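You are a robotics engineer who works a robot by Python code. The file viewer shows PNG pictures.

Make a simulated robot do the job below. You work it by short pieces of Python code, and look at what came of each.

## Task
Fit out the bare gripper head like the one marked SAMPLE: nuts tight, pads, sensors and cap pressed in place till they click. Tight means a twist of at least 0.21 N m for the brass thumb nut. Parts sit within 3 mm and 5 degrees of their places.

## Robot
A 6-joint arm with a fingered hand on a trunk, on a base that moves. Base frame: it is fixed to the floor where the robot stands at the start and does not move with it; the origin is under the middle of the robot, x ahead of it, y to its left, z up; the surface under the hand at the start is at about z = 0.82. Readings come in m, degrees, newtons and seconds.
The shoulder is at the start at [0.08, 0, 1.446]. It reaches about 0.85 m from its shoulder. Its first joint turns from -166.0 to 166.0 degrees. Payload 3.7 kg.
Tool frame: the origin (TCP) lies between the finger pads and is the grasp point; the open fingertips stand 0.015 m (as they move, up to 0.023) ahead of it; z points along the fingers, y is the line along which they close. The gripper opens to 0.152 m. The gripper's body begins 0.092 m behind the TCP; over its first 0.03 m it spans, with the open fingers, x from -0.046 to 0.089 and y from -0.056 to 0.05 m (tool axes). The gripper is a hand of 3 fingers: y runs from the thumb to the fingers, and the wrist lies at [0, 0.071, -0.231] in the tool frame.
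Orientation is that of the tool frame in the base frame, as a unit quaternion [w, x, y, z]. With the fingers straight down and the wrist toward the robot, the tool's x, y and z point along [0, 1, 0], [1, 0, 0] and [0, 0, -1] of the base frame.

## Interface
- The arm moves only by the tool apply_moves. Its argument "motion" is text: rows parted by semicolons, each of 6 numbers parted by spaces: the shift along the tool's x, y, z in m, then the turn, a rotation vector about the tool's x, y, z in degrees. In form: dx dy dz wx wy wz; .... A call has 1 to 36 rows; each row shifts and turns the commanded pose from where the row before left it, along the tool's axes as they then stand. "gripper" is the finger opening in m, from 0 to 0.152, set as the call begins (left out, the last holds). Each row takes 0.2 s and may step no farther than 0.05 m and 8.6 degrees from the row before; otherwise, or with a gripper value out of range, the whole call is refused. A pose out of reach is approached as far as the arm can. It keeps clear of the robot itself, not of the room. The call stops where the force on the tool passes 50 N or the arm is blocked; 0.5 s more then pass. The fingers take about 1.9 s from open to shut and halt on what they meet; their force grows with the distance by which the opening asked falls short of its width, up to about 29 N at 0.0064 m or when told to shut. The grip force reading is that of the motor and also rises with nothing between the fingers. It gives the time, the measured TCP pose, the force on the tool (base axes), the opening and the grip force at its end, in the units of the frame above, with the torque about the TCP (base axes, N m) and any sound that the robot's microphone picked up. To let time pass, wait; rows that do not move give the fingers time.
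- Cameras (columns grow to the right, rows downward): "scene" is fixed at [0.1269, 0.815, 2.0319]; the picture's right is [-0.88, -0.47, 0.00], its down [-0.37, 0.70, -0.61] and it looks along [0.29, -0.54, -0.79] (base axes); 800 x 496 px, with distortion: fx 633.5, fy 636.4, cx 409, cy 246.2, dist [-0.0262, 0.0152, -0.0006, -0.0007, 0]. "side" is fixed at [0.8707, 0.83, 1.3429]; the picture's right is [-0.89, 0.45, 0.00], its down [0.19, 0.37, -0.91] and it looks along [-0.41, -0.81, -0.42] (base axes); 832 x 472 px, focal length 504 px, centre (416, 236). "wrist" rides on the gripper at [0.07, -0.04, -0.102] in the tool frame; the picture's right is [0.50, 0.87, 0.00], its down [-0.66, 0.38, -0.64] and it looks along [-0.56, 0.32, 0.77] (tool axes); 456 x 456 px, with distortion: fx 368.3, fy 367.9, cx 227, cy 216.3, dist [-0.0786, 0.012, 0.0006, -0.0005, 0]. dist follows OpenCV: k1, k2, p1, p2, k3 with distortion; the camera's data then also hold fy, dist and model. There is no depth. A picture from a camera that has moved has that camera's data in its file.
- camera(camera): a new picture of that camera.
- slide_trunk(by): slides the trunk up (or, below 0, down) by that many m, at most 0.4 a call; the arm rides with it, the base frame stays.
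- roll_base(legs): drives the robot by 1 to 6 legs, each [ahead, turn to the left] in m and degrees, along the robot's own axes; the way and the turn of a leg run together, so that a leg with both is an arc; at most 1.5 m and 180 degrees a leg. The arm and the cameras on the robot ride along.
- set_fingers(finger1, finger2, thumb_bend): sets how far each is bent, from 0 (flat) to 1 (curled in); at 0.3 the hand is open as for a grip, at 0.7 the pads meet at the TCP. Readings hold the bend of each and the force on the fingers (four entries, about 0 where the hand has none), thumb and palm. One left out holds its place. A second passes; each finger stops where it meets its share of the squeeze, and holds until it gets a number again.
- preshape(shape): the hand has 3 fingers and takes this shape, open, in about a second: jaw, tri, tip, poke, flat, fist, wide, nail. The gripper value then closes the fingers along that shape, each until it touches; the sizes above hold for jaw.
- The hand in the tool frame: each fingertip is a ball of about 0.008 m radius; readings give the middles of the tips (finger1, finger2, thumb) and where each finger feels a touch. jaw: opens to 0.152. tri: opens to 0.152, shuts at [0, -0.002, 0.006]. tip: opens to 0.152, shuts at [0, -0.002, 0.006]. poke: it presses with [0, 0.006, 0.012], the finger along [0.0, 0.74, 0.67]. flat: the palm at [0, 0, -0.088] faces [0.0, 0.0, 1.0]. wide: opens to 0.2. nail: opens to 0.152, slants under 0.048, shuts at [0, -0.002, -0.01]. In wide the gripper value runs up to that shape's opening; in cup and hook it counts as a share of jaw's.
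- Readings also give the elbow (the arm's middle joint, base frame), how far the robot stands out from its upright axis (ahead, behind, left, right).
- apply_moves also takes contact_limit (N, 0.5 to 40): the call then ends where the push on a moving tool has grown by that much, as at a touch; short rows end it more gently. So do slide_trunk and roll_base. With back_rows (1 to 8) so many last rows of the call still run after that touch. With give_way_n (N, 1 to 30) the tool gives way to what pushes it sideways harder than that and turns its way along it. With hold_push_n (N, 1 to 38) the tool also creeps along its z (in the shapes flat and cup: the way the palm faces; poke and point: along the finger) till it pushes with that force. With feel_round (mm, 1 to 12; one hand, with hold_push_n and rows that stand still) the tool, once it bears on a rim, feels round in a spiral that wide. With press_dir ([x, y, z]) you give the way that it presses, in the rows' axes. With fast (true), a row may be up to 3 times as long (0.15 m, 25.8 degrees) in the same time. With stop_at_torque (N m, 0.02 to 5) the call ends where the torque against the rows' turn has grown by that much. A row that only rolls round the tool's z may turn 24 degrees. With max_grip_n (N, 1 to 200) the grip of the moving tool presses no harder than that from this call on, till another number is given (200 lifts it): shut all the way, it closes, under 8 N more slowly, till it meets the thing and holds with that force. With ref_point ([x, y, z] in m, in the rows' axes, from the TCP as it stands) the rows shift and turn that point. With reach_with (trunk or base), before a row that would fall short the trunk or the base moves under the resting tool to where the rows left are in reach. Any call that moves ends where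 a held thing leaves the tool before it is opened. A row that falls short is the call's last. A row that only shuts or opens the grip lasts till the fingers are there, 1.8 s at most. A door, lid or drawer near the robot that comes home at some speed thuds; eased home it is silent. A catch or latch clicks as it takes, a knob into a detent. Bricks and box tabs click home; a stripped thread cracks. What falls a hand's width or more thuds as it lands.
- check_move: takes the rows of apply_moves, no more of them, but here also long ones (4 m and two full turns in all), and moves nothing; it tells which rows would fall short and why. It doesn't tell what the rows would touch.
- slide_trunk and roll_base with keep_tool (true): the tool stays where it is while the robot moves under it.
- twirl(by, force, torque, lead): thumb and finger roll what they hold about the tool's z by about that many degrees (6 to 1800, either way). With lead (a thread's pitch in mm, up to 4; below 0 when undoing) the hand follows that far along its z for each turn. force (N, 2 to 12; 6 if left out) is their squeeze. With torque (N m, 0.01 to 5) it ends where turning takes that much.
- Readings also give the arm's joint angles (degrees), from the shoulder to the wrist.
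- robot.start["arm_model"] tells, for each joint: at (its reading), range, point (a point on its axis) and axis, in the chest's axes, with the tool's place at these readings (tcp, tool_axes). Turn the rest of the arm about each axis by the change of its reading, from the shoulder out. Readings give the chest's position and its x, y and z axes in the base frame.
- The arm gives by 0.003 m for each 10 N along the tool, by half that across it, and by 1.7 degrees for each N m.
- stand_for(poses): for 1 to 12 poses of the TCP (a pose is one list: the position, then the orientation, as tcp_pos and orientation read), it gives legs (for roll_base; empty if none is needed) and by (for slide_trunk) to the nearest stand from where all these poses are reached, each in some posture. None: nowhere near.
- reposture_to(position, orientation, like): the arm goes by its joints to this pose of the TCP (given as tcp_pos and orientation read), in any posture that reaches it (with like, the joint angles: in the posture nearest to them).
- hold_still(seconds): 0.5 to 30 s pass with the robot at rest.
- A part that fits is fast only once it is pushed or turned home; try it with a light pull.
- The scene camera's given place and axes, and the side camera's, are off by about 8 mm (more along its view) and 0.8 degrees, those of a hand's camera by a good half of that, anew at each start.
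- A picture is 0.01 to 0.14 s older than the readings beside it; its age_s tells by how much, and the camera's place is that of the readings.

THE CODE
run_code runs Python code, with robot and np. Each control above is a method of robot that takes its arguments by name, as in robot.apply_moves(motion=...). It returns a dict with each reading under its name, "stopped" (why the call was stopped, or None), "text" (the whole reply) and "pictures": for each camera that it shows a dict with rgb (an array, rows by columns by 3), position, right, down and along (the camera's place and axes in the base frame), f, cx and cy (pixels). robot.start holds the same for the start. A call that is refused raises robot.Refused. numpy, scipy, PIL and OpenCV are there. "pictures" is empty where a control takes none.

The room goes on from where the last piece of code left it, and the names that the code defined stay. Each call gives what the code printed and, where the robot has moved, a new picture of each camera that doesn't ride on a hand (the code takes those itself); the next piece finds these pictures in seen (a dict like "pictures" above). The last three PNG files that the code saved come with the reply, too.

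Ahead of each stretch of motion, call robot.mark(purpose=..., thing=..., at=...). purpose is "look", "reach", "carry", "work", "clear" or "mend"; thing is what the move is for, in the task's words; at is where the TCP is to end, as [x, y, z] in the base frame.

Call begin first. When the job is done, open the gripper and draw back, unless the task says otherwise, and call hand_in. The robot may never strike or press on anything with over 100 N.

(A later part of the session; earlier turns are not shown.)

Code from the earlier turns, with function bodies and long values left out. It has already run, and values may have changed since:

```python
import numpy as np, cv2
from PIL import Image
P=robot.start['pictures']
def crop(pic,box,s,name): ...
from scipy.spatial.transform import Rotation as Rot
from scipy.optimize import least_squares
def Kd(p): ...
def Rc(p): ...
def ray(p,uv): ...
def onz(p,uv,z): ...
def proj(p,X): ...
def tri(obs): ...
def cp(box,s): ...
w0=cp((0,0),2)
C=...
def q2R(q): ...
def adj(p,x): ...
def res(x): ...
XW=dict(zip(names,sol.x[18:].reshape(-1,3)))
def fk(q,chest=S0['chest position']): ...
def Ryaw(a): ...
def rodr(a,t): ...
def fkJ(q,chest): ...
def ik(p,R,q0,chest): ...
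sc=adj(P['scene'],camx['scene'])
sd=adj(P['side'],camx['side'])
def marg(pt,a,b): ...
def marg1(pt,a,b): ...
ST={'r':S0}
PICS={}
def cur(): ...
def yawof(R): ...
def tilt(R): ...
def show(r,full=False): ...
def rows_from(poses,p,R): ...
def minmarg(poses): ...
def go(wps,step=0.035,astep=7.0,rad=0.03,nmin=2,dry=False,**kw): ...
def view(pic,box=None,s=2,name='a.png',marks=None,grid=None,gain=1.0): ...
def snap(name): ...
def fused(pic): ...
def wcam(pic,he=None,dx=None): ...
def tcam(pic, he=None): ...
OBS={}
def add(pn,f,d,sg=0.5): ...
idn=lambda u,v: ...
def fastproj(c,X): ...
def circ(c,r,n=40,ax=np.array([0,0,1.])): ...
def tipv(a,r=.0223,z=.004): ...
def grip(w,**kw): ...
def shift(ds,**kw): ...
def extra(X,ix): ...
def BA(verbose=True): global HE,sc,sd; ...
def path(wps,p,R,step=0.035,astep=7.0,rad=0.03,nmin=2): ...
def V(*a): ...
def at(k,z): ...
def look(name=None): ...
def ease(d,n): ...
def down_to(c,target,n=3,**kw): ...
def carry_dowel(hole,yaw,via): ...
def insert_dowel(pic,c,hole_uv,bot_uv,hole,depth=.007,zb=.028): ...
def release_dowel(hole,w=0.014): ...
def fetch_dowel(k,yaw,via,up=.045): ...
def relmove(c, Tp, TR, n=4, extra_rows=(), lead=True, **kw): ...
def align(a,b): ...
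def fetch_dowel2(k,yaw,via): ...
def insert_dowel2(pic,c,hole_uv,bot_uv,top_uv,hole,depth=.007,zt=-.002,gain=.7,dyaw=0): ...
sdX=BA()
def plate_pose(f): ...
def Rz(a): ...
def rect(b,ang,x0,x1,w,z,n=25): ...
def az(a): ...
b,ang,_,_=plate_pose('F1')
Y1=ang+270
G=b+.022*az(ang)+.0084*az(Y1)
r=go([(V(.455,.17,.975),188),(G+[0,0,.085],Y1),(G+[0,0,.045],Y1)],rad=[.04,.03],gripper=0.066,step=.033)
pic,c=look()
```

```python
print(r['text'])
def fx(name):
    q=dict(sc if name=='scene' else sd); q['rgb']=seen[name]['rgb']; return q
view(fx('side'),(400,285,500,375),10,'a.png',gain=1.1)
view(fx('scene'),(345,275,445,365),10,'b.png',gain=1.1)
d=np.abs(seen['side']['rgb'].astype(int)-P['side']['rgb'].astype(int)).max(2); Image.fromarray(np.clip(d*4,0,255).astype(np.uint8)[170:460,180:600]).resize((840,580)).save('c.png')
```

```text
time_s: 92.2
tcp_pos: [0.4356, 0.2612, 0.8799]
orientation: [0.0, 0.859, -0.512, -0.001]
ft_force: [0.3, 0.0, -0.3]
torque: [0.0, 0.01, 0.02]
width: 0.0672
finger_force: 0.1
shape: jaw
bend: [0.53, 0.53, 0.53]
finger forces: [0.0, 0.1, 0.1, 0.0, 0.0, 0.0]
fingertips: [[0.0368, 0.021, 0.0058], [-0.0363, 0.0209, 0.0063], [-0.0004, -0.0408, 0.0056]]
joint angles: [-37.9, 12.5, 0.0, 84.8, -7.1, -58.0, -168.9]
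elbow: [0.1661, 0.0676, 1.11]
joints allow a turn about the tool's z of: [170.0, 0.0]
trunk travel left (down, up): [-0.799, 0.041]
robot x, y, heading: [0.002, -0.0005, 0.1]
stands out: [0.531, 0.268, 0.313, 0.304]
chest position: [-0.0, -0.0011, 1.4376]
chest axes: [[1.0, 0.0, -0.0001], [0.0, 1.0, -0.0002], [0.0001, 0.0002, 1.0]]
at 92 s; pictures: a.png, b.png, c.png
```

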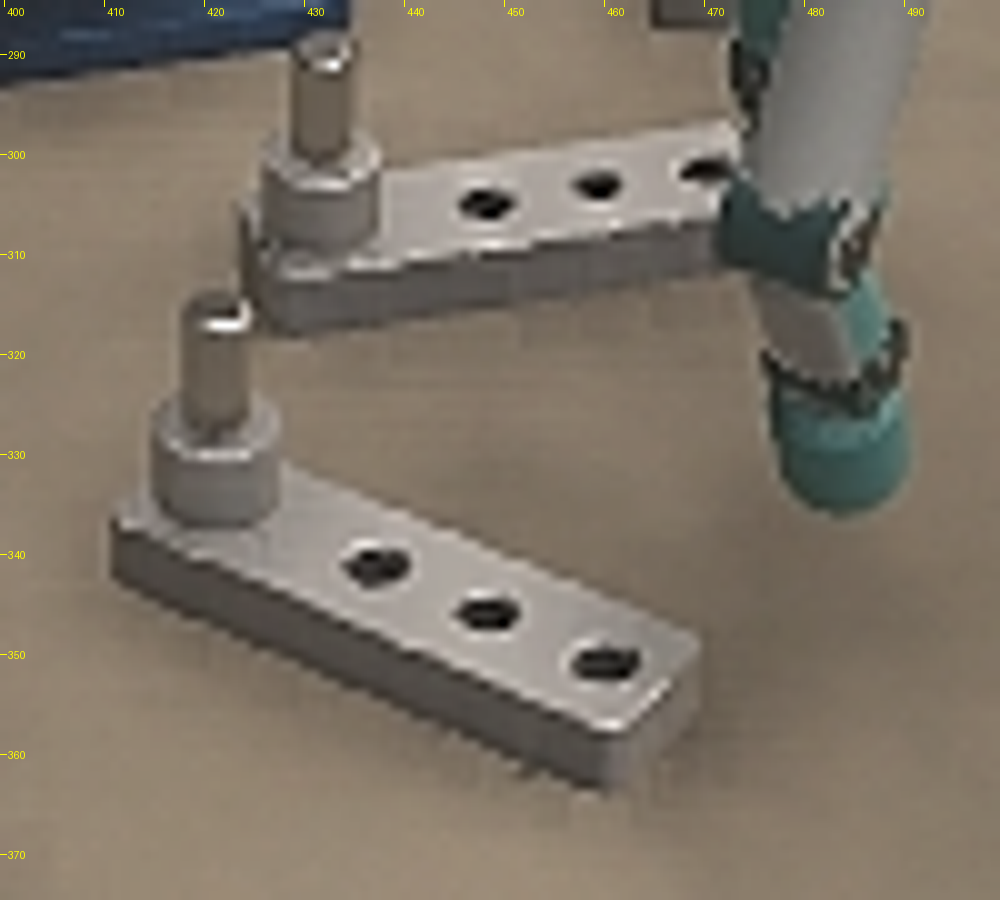

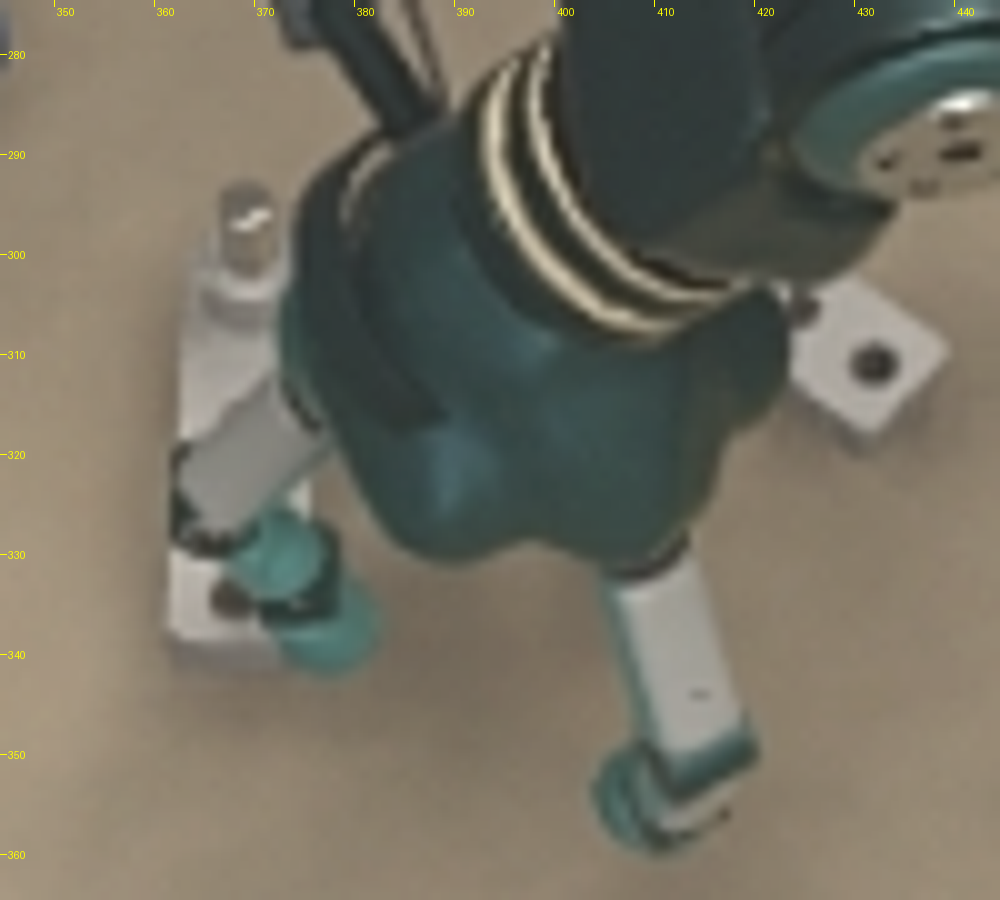

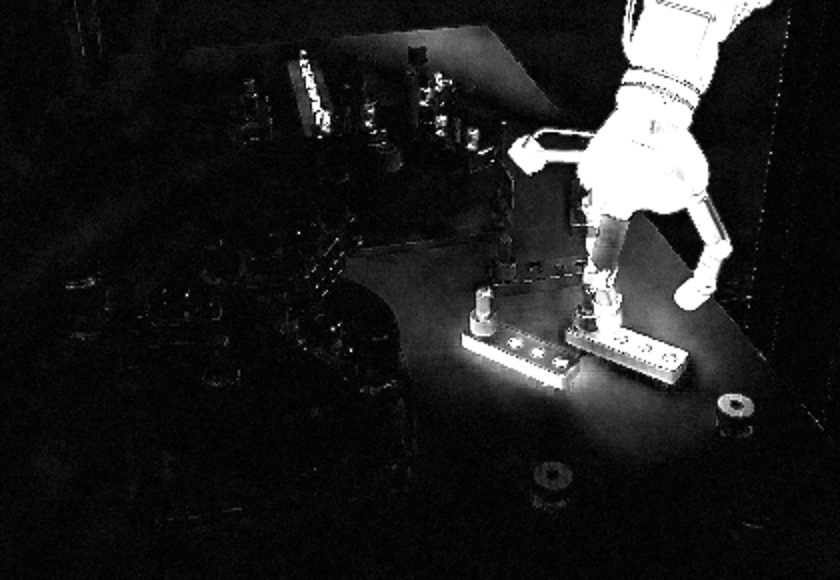

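```python
f=cp((400,285),10); g=cp((345,275),10)
new={}
for s,uv in zip('abcp',((377,566),(488,613),(606,663),(218,308))):
    z=XW['F1'+s][2]; bias=XW['F1'+s]-onz(sd,C['F1'+s][1],z); new[s]=onz(sd,f(*uv),z)+bias; print(s,new[s],new[s]-XW['F1'+s])
print(onz(sc,g(231,598),.835),onz(sc,g(248,205),.8734))
for s in 'abcp': XW['G1'+s]=new[s]
print(plate_pose('G1'))
JD={j:np.degrees(np.arctan2(*(XW[j+'o']-XW[j+'i'])[1::-1])) for j in 'ABC'}; print(JD)
for f_ in ('G1','F2','F3'):
    b,ang,_,_=plate_pose(f_)
    for k in range(0,6):
        Y=ang+30+60*k
        if 50<Y%360<230:
            G=b+.022*az(ang); G[2]=.836
            print(f_,'rel',30+60*k,'yaw %.0f'%(Y%360),[[round(marg1(G+[0,0,dz],Y%360,[0,0,h])) for dz in (0,.1)] for h in (1.36,1.40,1.44,1.478)])
for j in 'ABC':
    for Y in (77.7,137.7,197.7):
        print(j,'rel %.0f'%((Y-JD[j])%360),Y,[[round(marg1(at(j+'o',z),Y,[0,0,h])) for z in (.938,.975)] for h in (1.40,1.44,1.478)])
```

```text
a [0.5265 0.23   0.8351] [ 0.0815 -0.0346  0.    ]
b [0.5168 0.2494 0.8351] [ 0.0822 -0.0351  0.    ]
c [0.5066 0.2692 0.8351] [ 0.0824 -0.0344  0.    ]
p [0.5424 0.201  0.8734] [ 0.0818 -0.0358  0.    ]
[0.5076 0.2694 0.835 ] [0.5412 0.2018 0.8734]
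(array([0.5168, 0.2494, 0.8351]), np.float64(-62.58511904259181), np.float64(0.04390048217371216), np.float64(0.05476161592560303))
{'A': np.float64(-12.278060232693633), 'B': np.float64(-132.17004830026045), 'C': np.float64(107.77004042956055)}
G1 rel 150 yaw 87 [[-99, -5], [-99, 3], [-99, -1], [-99, -99]]
G1 rel 210 yaw 147 [[37, 21], [30, 27], [10, 33], [-99, 37]]
G1 rel 270 yaw 207 [[-8, -8], [-8, -8], [-8, -8], [-9, -8]]
F2 rel 90 yaw 78 [[-6, -21], [2, -16], [11, -9], [3, -2]]
F2 rel 150 yaw 138 [[25, 9], [32, 15], [39, 22], [41, 28]]
F2 rel 210 yaw 198 [[-5, -5], [-4, -5], [-4, -5], [-3, -5]]
F3 rel 30 yaw 87 [[-6, -21], [0, -15], [7, -9], [14, -3]]
F3 rel 90 yaw 147 [[27, 10], [36, 17], [45, 24], [52, 31]]
F3 rel 150 yaw 207 [[-30, -24], [-32, -26], [-35, -29], [-38, -31]]
A rel 90 77.7 [[11, 6], [19, 12], [-1, 19]]
A rel 150 137.7 [[31, 28], [35, 32], [39, 35]]
A rel 210 197.7 [[-36, -33], [-38, -36], [-41, -38]]
B rel 210 77.7 [[1, -4], [7, 1], [13, 7]]
B rel 270 137.7 [[19, 16], [22, 19], [25, 22]]
B rel 330 197.7 [[-43, -39], [-46, -43], [-50, -46]]
C rel 330 77.7 [[-10, -15], [-4, -9], [3, -3]]
C rel 30 137.7 [[22, 15], [28, 22], [35, 29]]
C rel 90 197.7 [[-20, -19], [-22, -20], [-23, -22]]
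at 92 s; pictures: none, as the robot has not moved
```

```python
for s in 'abcp':
    for k in [k for k in OBS if k[1]=='F1'+s]: pass
def grasp_pose(b,ang,single_az,z=.836):
    G=b+.022*az(ang)-.0084*az(single_az); G[2]=z; return G
b,ang,_,_=plate_pose('G1'); Y1=ang+210; G=grasp_pose(b,ang,Y1+60)
robot.mark(purpose='reach',thing='finger plate',at=list(G))
p,R=cur()
r=go([(p+[0.01,0,.04],203),(G+[0,0,.085],Y1+3),(G+[0,0,.045],Y1)],rad=[.025,.025],step=.03)
pic,c=look(); print(pic['name'],G-c['tcp'],r['joint angles'])
view(pic,name='a.png',marks=[proj(c,rect(b,ang,-.033,.066,.030,b[2]))]+[proj(c,circ(XW['G1'+s],.0058)) for s in 'abc'])
view(pic,(170,50,330,220),6,'b.png',marks=[proj(c,circ(XW['G1'+s],.0058)) for s in 'abcp'])
```

```text
t 95.1 p [0.5347, 0.2345, 0.882] yaw 147.74 tilt 0.26 F [-0.5, 0.1, 0.0] T [0.0, 0.02, -0.03] w 0.0672 g 0.0 stop None
    {"joints allow a turn about the tool's z of": [20.0, -50.0]}
w39 [ 0.0003 -0.0006 -0.0457] [-34.6, 35.1, 0.0, 47.9, -39.0, -70.2, -103.8]
at 95 s; pictures: scene, side, a.png, b.png
```

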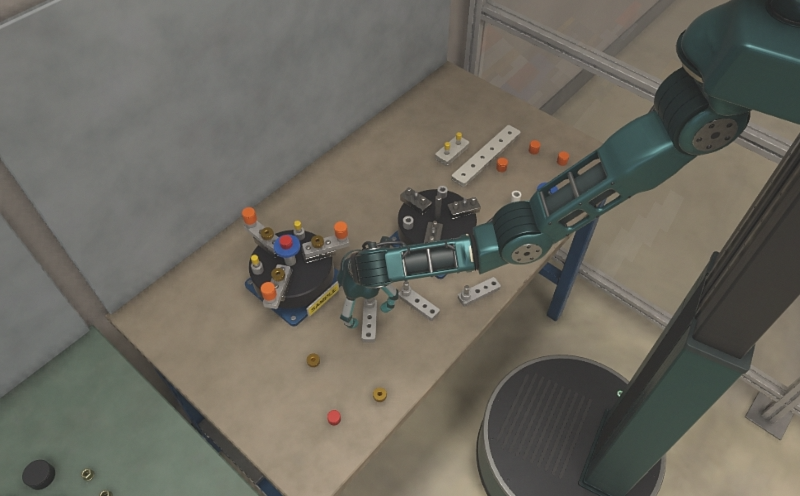

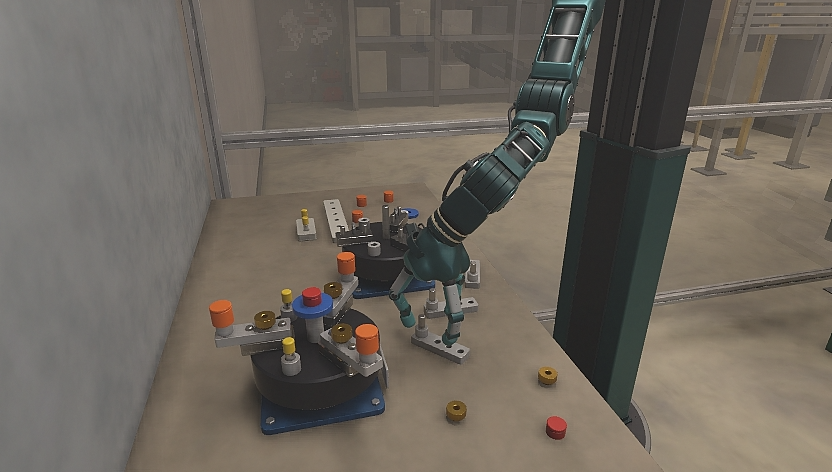

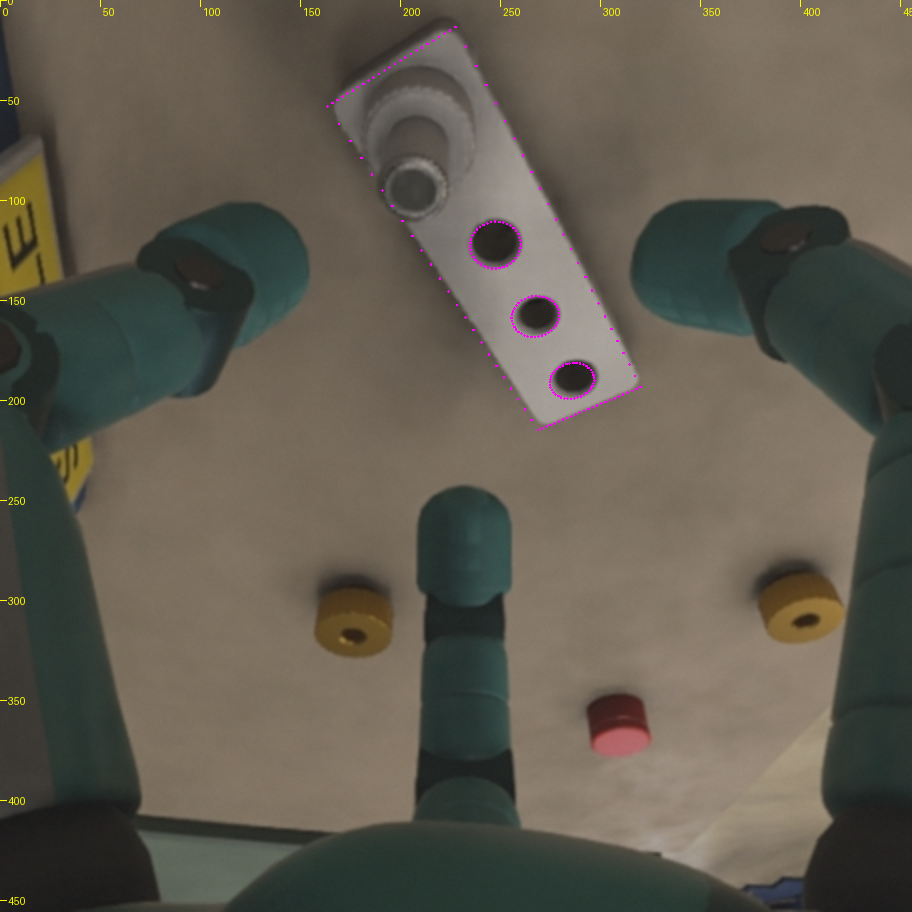

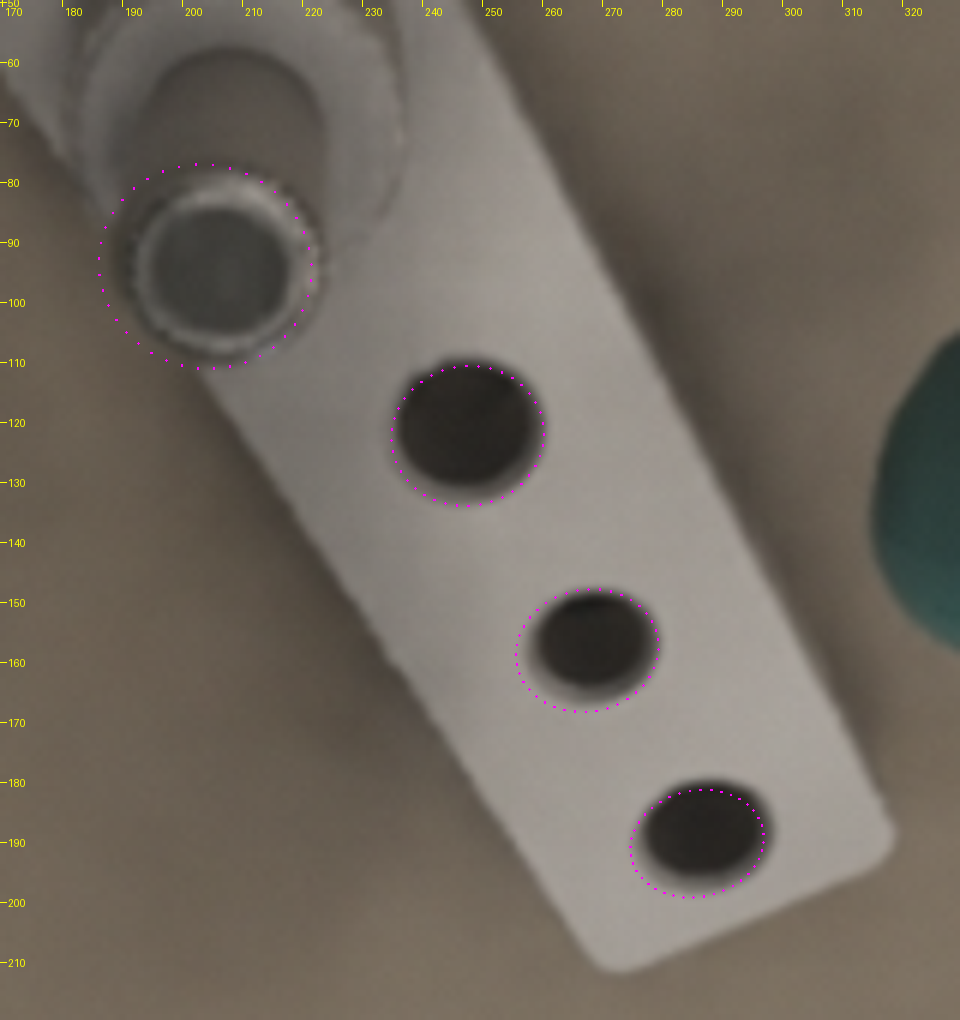

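```python
add(pic['name'],w0,{'nut1':(354,636),'nut2':(806,621),'cap':(621,741)},0.6); add('w38',w0,{'nut2':(168,503)},0.6)
def fit_plate(c,uvs,z=.835,zp=.8734):
    mx={'a':.022,'b':0,'c':-.022,'p':.054}
    Q=np.array([onz(c,uv,zp if k=='p' else z)[:2] for k,uv in uvs.items()]); x=np.array([mx[k] for k in uvs])
    A=np.c_[np.ones(len(x)),x]; s=np.linalg.lstsq(A,Q,rcond=None)[0]; sca=np.linalg.norm(s[1]); d=s[1]/sca
    b=Q.mean(0)-d*x.mean(); print('scale %.3f'%sca,'res',np.abs(Q-(b+np.outer(x,d))).max())
    return V(b[0],b[1],z),np.degrees(np.arctan2(d[1],d[0]))
f=cp((170,50),6)
b,ang=fit_plate(c,{'a':f(468,431),'b':f(593,648),'c':f(704,837),'p':f(220,272)}); print(b,ang)
Y1=ang+210; G=grasp_pose(b,ang,Y1+60)
TR=Rz(Y1-yawof(c['R']))@c['R']
r=relmove(c,G,TR,5,contact_limit=None) if False else relmove(c,G,TR,5)
pic,c=look(); print(c['tcp']-G)
view(pic,(100,60,370,300),3,'a.png',gain=1.3)
r=grip(0.0,max_grip_n=20); print(r['fingertips'],r['finger forces'],r['bend'])
pic,c=look()
view(pic,(100,60,370,300),3,'b.png',gain=1.3)
```

```text
scale 1.002 res 0.00012910179896030716
[0.5163 0.249  0.835 ] -62.173077648281016
t 96.7 p [0.5351, 0.2333, 0.8379] yaw 147.74 tilt 0.16 F [0.7, 0.6, -0.6] T [-0.01, 0.01, 0.02] w 0.0672 g 0.0 stop None
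    {"joints allow a turn about the tool's z of": [0.0, -50.0]}
[0.0008 0.0004 0.0011]
t 98.4 p [0.5349, 0.2335, 0.8376] yaw 147.74 tilt 0.26 F [-1.0, 0.6, 0.0] T [-0.02, 0.02, -0.03] w 0.0378 g 14.4 stop None
    {'mean force': [0.02, 0.11, 0.17], 'touch': [[0.0209, 0.0127, 0.0063], [-0.0144, 0.015, 0.0053], [0.0054, -0.0211, 0.0051]], "joints allow a turn about the tool's z of": [0.0, -50.0]}
[[0.0255, 0.0146, 0.0066], [-0.021, 0.0117, 0.0053], [0.0002, -0.0229, 0.0045]] [8.0, 4.0, 0.1, 0.0, 4.1, 0.0] [0.59, 0.62, 0.61]
at 98 s; pictures: scene, side, a.png, b.png
```

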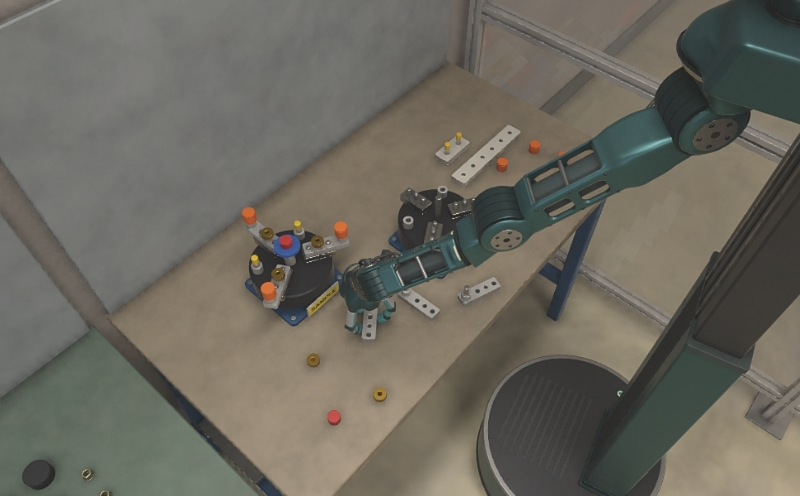

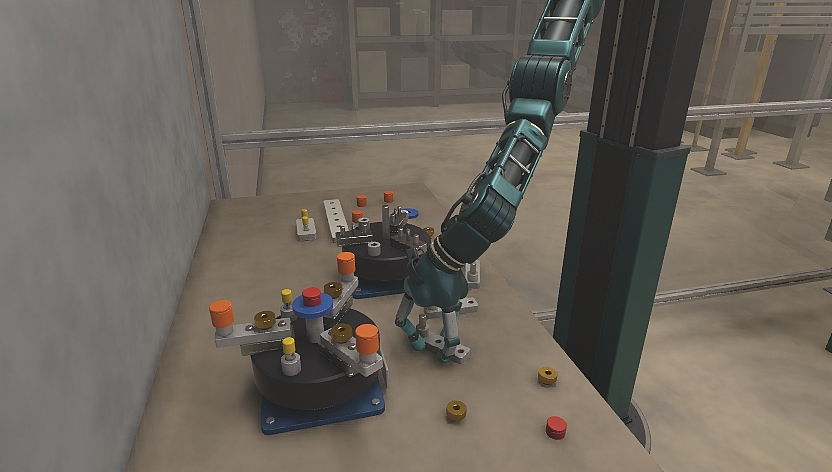

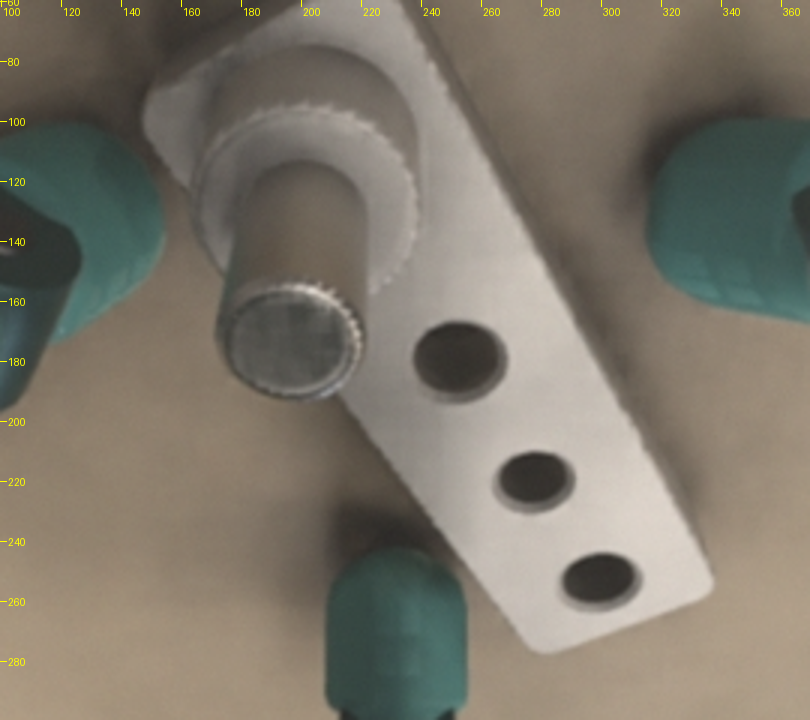

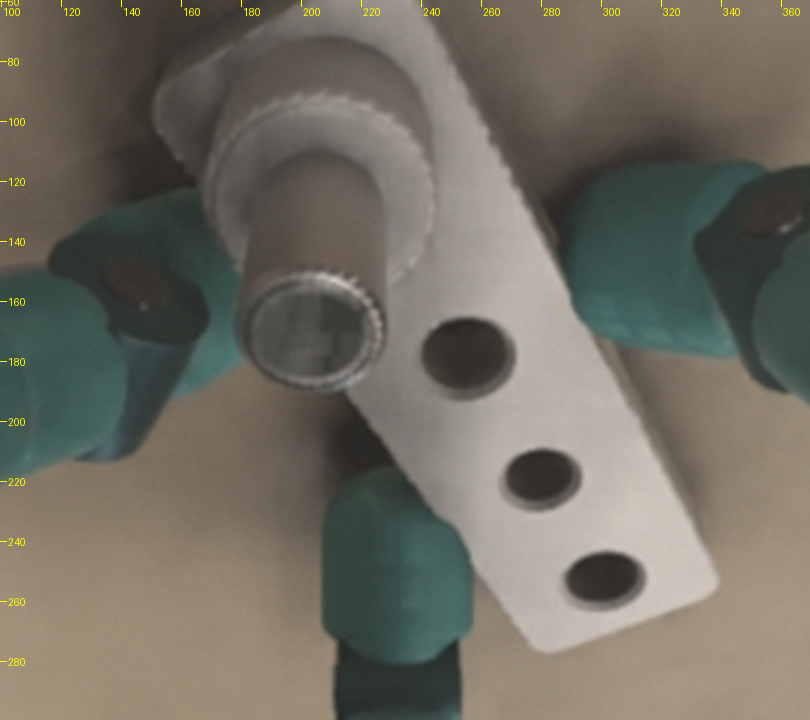

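```python
robot.mark(purpose='carry',thing='finger plate',at=[.447,-.094,.94])
r=show(robot.slide_trunk(by=0.038)); print(r['fingertips'],r['finger forces'],r['trunk travel left (down, up)'])
pic,c=look()
view(pic,(150,90,350,290),5,'b.png',gain=1.3)
```

```text
t 99.5 p [0.5342, 0.2332, 0.874] yaw 147.74 tilt 0.32 F [-0.6, -0.8, -0.3] T [0.02, -0.02, 0.03] w 0.0358 g 20.0 stop None
    {'touch': [[0.0239, 0.0139, 0.0059], [-0.0105, 0.0111, 0.0097], [0.005, -0.0129, 0.0019]]}
[[0.0276, 0.016, 0.0069], [-0.015, 0.0097, 0.0034], [-0.0005, -0.0151, 0.0021]] [22.9, 15.2, 0.0, 0.0, 10.6, 0.1] [-0.837, 0.003]
at 99 s; pictures: scene, side, b.png
```

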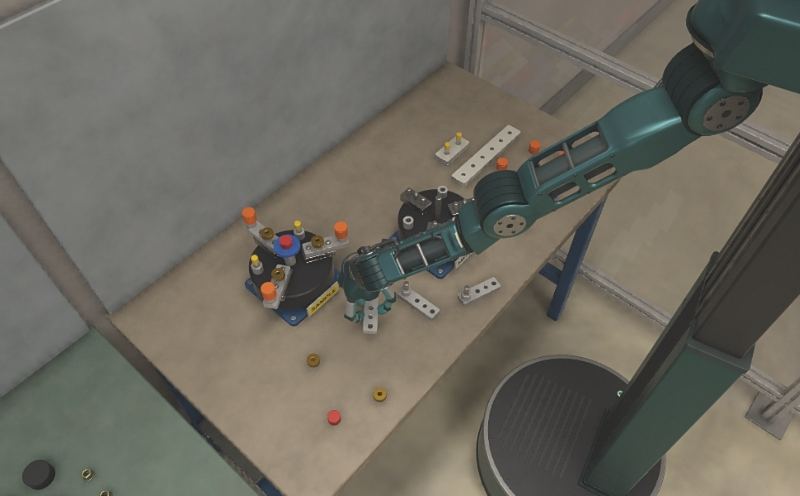

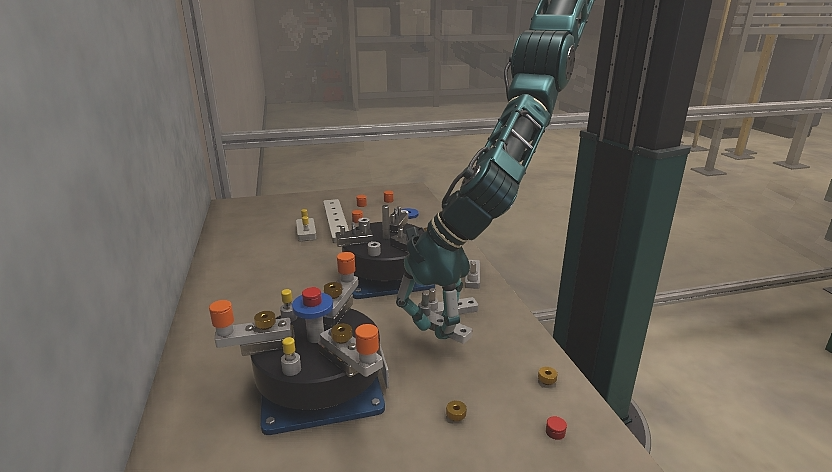

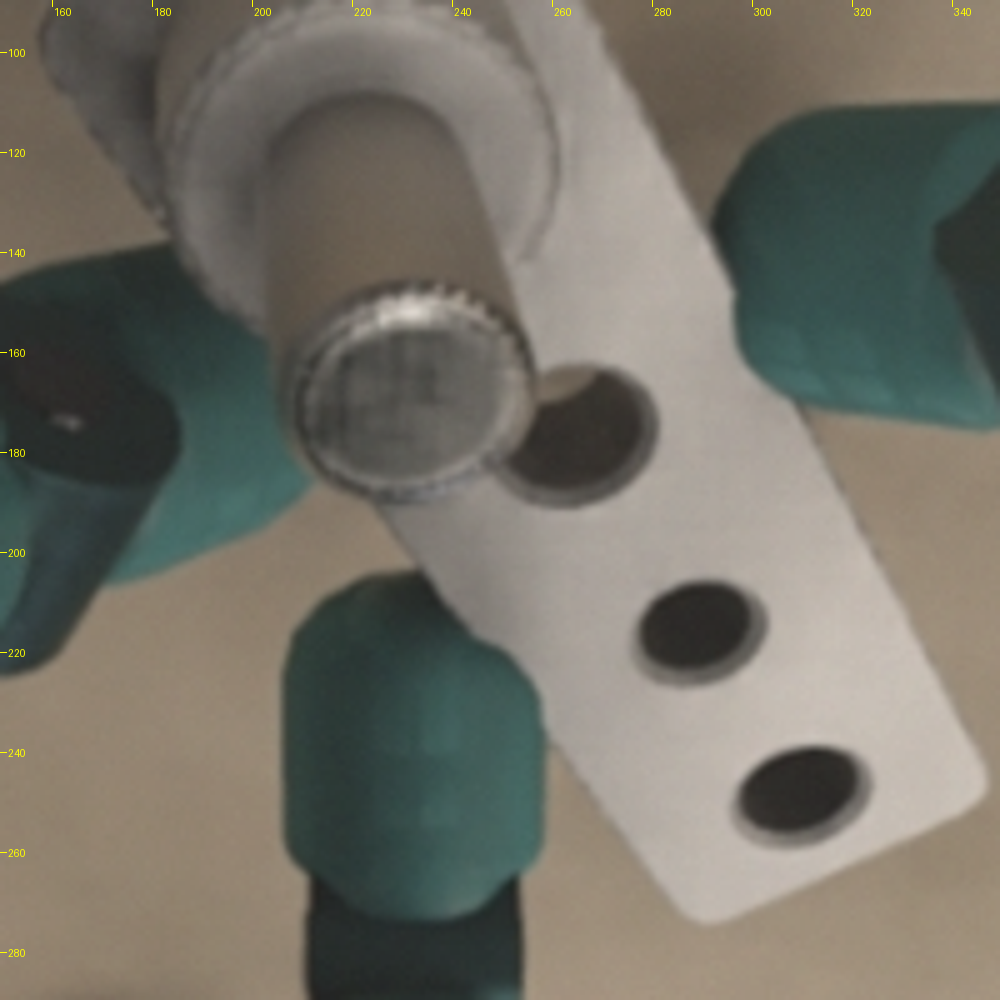

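```python
PM={'a':V(.022,0,0),'b':V(0,0,0),'c':V(-.022,0,0),'p':V(.054,0,.0384)}
def plate_in_tool(pic,uvs,edges,T0):
    tc=tcam(pic); R0_,t0=T0
    def T(x): return Rot.from_rotvec(x[3:]).as_matrix()@R0_,t0+x[:3]
    def res(x):
        R,t=T(x); r=[((fastproj(tc,(R@PM[k]+t)[None])[0]-uv)/.4) for k,uv in uvs.items()]
        for (P1,P2),pts in edges:
            q=fastproj(tc,np.array([R@(V(*P1)*(1-s)+V(*P2)*s)+t for s in np.linspace(0,1,60)]))
            for uv in pts:
                i=min(58,np.argmin(np.linalg.norm(q-uv,axis=1))); d=q[i+1]-q[i]; d/=np.linalg.norm(d); e=V(*uv)-q[i]; r.append([(d[0]*e[1]-d[1]*e[0])/1.0])
        r.append(x[:3]/.005); r.append(x[3:]/.2)
        return np.concatenate(r)
    s=least_squares(res,np.zeros(6),x_scale=[.001]*3+[.01]*3); sdv=np.sqrt(np.diag(np.linalg.inv(s.jac.T@s.jac)))
    R,t=T(s.x); print('cost %.2f'%s.cost,'t',t,'rot in plate axes',np.degrees(R0_.T@s.x[3:]),'sd',sdv[:3],np.degrees(sdv[3:])); return R,t
def nominal_in_tool(rel,single):
    Rt=Ryaw(0); ang=-rel; b=-.022*az(ang)+.0084*az(single); b[2]=-.002
    return Rt.T@Rz(ang),Rt.T@b
def plate_marks(cam,R,t):
    out=[proj(cam,rect([0,0],0,-.033,.066,.029,0)@R.T+t)]+[proj(cam,circ(PM[k],.006 if k!='b' else .0054)@R.T+t) for k in 'abcp']
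    return out
f=cp((150,90),5)
EL=((-.033,-.0145,0),(.066,-.0145,0)); ER=((-.033,.0145,0),(.066,.0145,0)); EE=((-.033,-.0145,0),(-.033,.0145,0))
T0=nominal_in_tool(210,60)
print(proj(tcam(pic),T0[0]@V(0,.0145,0)+T0[1]))
HP=plate_in_tool(pic,{'a':f(576,436),'b':f(700,634),'c':f(802,797),'p':f(408,408)},[(EL,[f(590,20),f(715,250),f(810,420),f(900,590),f(975,745)]),(ER,[f(420,560),f(560,755),f(670,895)]),(EE,[f(740,912),f(860,860),f(960,812)])],T0)
view(pic,(150,60,350,290),4,'b.png',gain=1.3,marks=plate_marks(tcam(pic),*HP))
def tool_for(HP,b,ang):
    R=Rz(ang)@HP[0].T; return b-R@HP[1],R
q=np.array(ST['r']['joint angles'])
for z in (.975,.965,.95,.9375):
    Tp,TR=tool_for(HP,at('studB',z),JD['B']); qq,e,m=ik(Tp,TR,[17,20,0,90,-40,-100,-90],ST['r']['chest position']); print(z,Tp,yawof(TR),tilt(TR),np.round(qq),round(e,4),m)
```

```text
[[245.7064 231.4013]]
cost 4.88 t [0.0004 0.0256 0.0003] rot in plate axes [ 5.3038 -2.2016  0.3488] sd [0.0004 0.0004 0.0007] [0.2855 0.2623 0.2033]
0.975 [ 0.4508 -0.1145  0.9733] 77.34138159197157 5.742539981899208 [  10.   18.    0.   89.  -37. -108. -100.] 0.0 6.697352034533381
0.965 [ 0.4508 -0.1145  0.9633] 77.34138159197157 5.742539981899208 [  10.   18.    0.   87.  -37. -107.  -99.] 0.0 8.334370192780995
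0.95 [ 0.4508 -0.1145  0.9483] 77.34138159197157 5.742539981899208 [  10.   18.    0.   84.  -37. -104.  -97.] 0.0 10.840306640729452
0.9375 [ 0.4508 -0.1145  0.9358] 77.34138159197157 5.742539981899208 [  10.   18.    0.   82.  -36. -102.  -95.] 0.0 12.978267166464434
at 99 s; pictures: b.png
```

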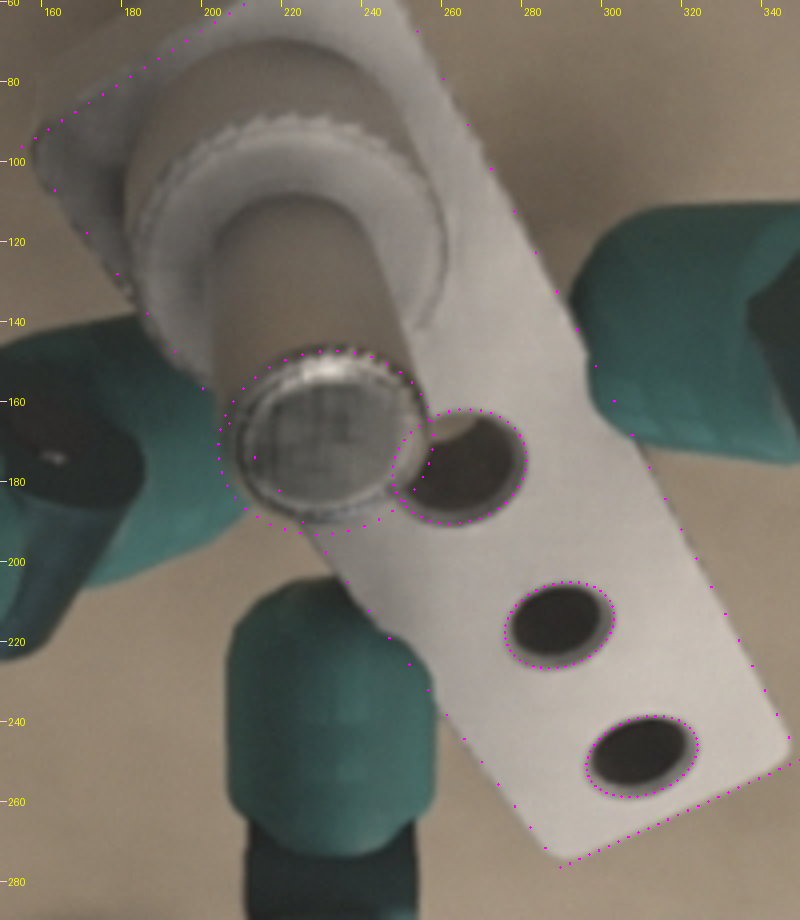

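```python
view(PICS['w40'],(150,90,350,290),5,'a.png',gain=1.4)
view(PICS['w39'],(160,10,260,120),8,'b.png',gain=1.6)
```

```text
at 99 s; pictures: a.png, b.png
```

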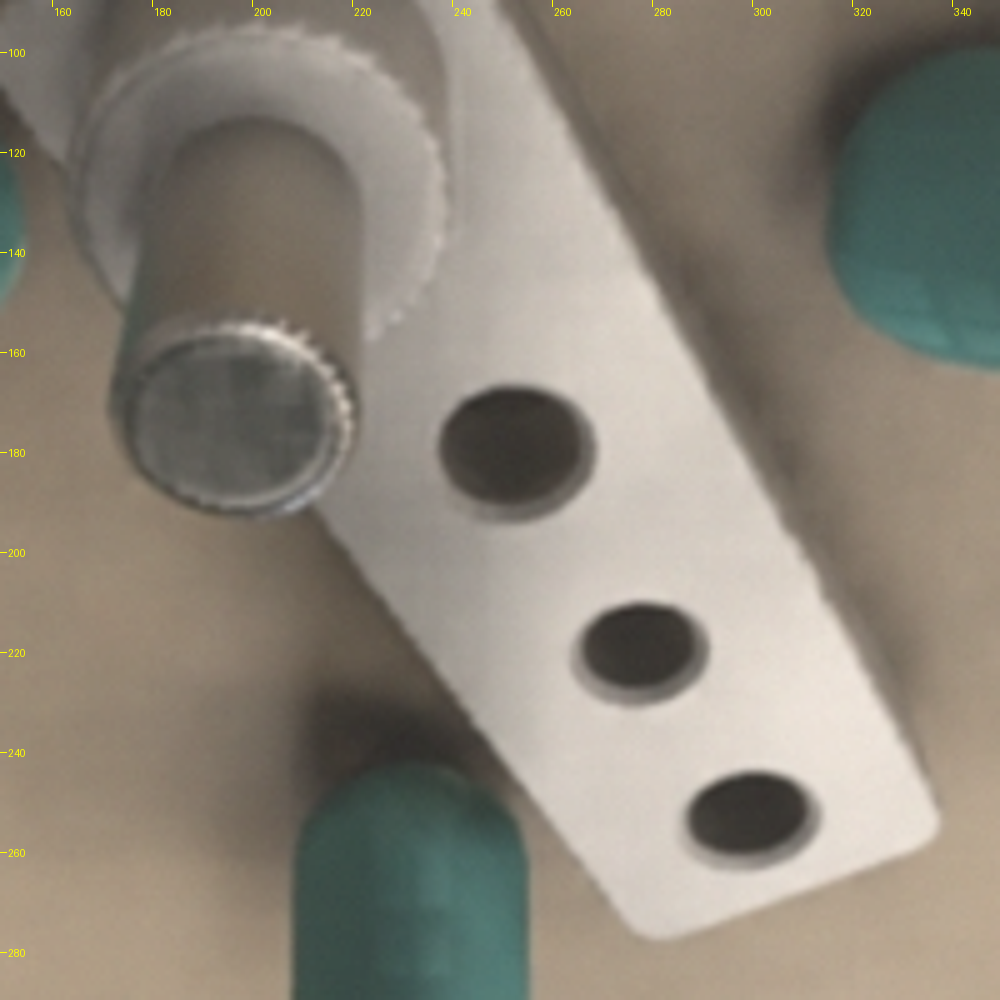

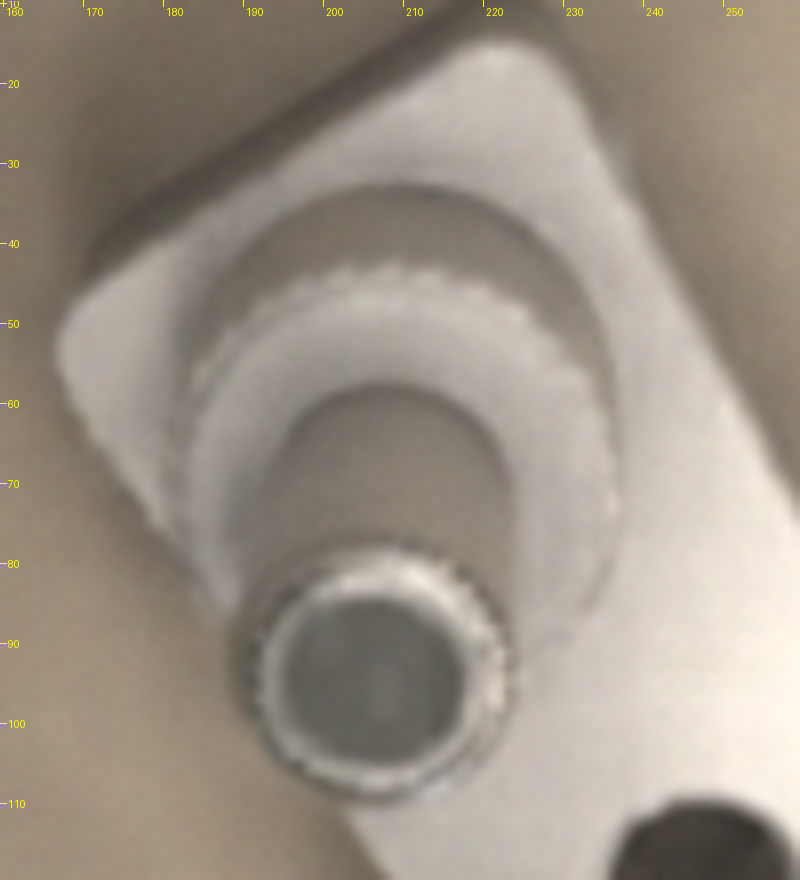

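```python
f=cp((150,90),5); pc=PICS['w40']; cc=wcam(pc)
H0=plate_in_tool(pc,{'a':f(518,454),'b':f(640,653),'c':f(751,821),'p':f(235,422)},[(EL,[f(505,20),f(600,195),f(700,370),f(800,550),f(920,770)]),(ER,[f(340,545),f(470,715),f(600,885)]),(EE,[f(700,932),f(800,892),f(900,855)])],T0)
Rw=cc['R']@H0[0]; print('world z axis of plate in plate axes',np.degrees(Rw.T@V(0,0,1)), cc['tcp']+cc['R']@H0[1])
view(pc,(150,60,350,290),4,'b.png',gain=1.3,marks=plate_marks(tcam(pc),*H0))
X,_=tri([(cc,f(235,422)),(wcam(PICS['w39']),cp((160,10),8)(374,682))]); print('post top',X)
X,_=tri([(cc,f(518,454)),(wcam(PICS['w39']),cp((170,50),6)(468,431))]); print('a',X)
```

```text
cost 7.40 t [-0.0041  0.0235  0.0013] rot in plate axes [0.1223 0.5632 0.2378] sd [0.0004 0.0004 0.0007] [0.3344 0.2903 0.2025]
world z axis of plate in plate axes [-0.4926 -0.0452 57.2936] [0.5171 0.2499 0.8358]
post top [0.5417 0.1992 0.878 ]
a [0.5271 0.2263 0.8419]
at 99 s; pictures: b.png
```

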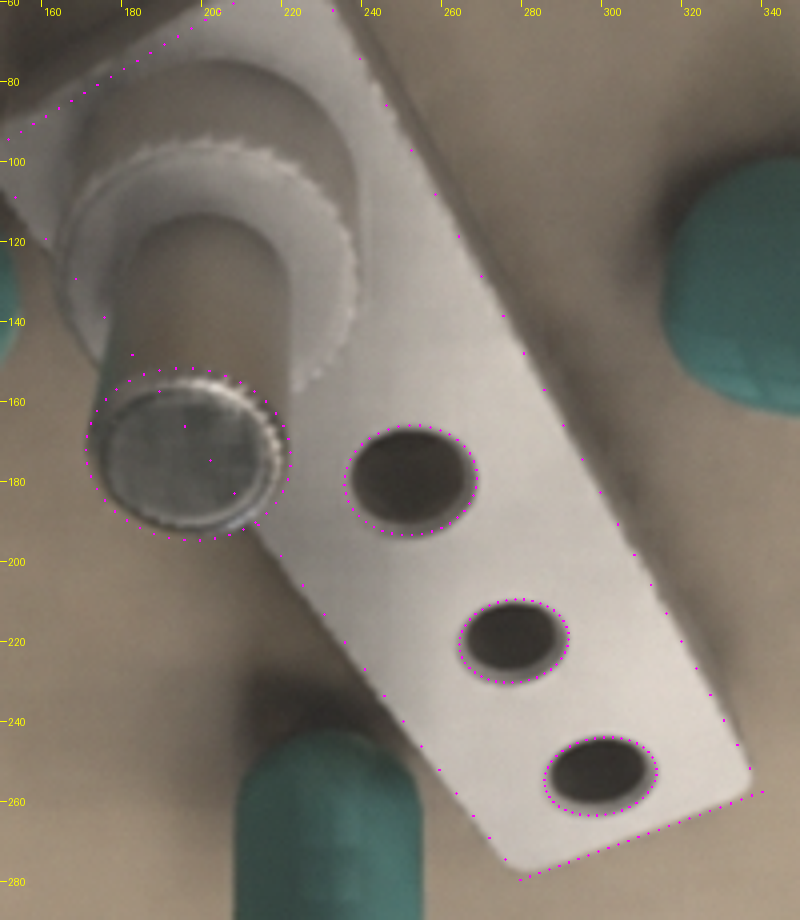

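```python
EE=((-.032,-.0145,0),(-.032,.0145,0)); EL=((-.033,-.0148,0),(.066,-.0148,0)); ER=((-.033,.0148,0),(.066,.0148,0))
HP=plate_in_tool(PICS['w42'],{'a':f(576,436),'b':f(700,634),'c':f(802,797),'p':f(408,408)},[(EL,[f(590,20),f(715,250),f(810,420),f(900,590),f(975,745)]),(ER,[f(420,560),f(560,755),f(670,895)]),(EE,[f(740,912),f(860,860),f(960,812)])],T0)
H0=plate_in_tool(pc,{'a':f(518,454),'b':f(640,653),'c':f(751,821),'p':f(235,422)},[(EL,[f(505,20),f(600,195),f(700,370),f(800,550),f(920,770)]),(ER,[f(340,545),f(470,715),f(600,885)]),(EE,[f(700,932),f(800,892),f(900,855)])],T0)
Rw=cc['R']@H0[0]; print(np.degrees(Rw.T@V(0,0,1)), cc['tcp']+cc['R']@H0[1])
def go2(wps,Tp,TR,step=0.033,astep=7.0,rad=0.03,dry=False,**kw):
    p,R=cur(); y0=yawof(R); y1=yawof(TR)
    ps=path(wps+[(Tp,y1)],p,Ryaw(y0),step,astep,rad)
    B0=Rot.from_matrix(Ryaw(y0).T@R).as_rotvec(); B1=Rot.from_matrix(Ryaw(y1).T@TR).as_rotvec(); n=len(ps)
    ps=[(pp,RR@Rot.from_rotvec(B0+(B1-B0)*np.clip((i+1-.15*n)/(.6*n),0,1)).as_matrix()) for i,(pp,RR) in enumerate(ps)]
    m=rows_from(ps,p,R); ms=minmarg(ps)
    if dry or min(ms)<0:
        print('margins',ms); print(robot.check_move(motion=m)['text'])
        if dry: return
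        raise RuntimeError('reach')
    return show(robot.apply_moves(motion=m,**kw))
Tp,TR=tool_for(HP,at('studB',.973),JD['B']); p,R=cur()
r=go2([(p+[-.005,-.005,.075],146),(V(.425,.07,.985),122),(V(.42,-.07,.982),90)],Tp,TR,rad=[.04,.05,.03],step=.03,astep=6)
print(r['fingertips'],r['finger forces'])
pic,c=look()
Rw,tw=c['R']@HP[0],c['tcp']+c['R']@HP[1]; print('plate at',tw,np.degrees(Rw.T@V(0,0,1)),np.degrees(np.arctan2(Rw[1,0],Rw[0,0])))
view(pic,name='a.png',gain=1.2,marks=[proj(c,circ(at(k,.9405),.005)) for k in ('Ao','Ai','Bo','Bi','Ci','Co')]+[proj(c,XW[k]) for k in ('post','studA','studB','studC','sock1','sock2')])
view(pic,(150,90,350,290),5,'b.png',gain=1.2,marks=plate_marks(tcam(pic),*HP))
```

```text
cost 2.47 t [-0.     0.026  0.001] rot in plate axes [ 5.3064 -1.936   0.4581] sd [0.0004 0.0004 0.0007] [0.2878 0.2643 0.2036]
cost 5.71 t [-0.0047  0.024   0.0019] rot in plate axes [0.018  0.8872 0.3798] sd [0.0004 0.0004 0.0007] [0.3367 0.2929 0.2029]
[-0.8171 -0.1479 57.2898] [0.517  0.2506 0.8352]
t 103.9 p [0.454, -0.1163, 0.9715] yaw 77.34 tilt 5.60 F [0.0, 0.3, -1.0] T [-0.02, 0.01, -0.03] w 0.0356 g 19.9 stop None
    {'touch': [[0.0241, 0.0143, 0.0062], [-0.0098, 0.011, 0.0092], [0.0044, -0.0123, 0.0023]], "joints allow a turn about the tool's z of": [10.0, -70.0]}
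[[0.0276, 0.016, 0.0069], [-0.0141, 0.0076, 0.003], [-0.0005, -0.0151, 0.0021]] [22.3, 16.6, 0.0, 0.0, 10.3, 0.0]
plate at [ 0.459  -0.0898  0.973 ] [ 0.0582  0.0876 57.2957] -132.08191170694207
at 104 s; pictures: scene, side, a.png, b.png
```

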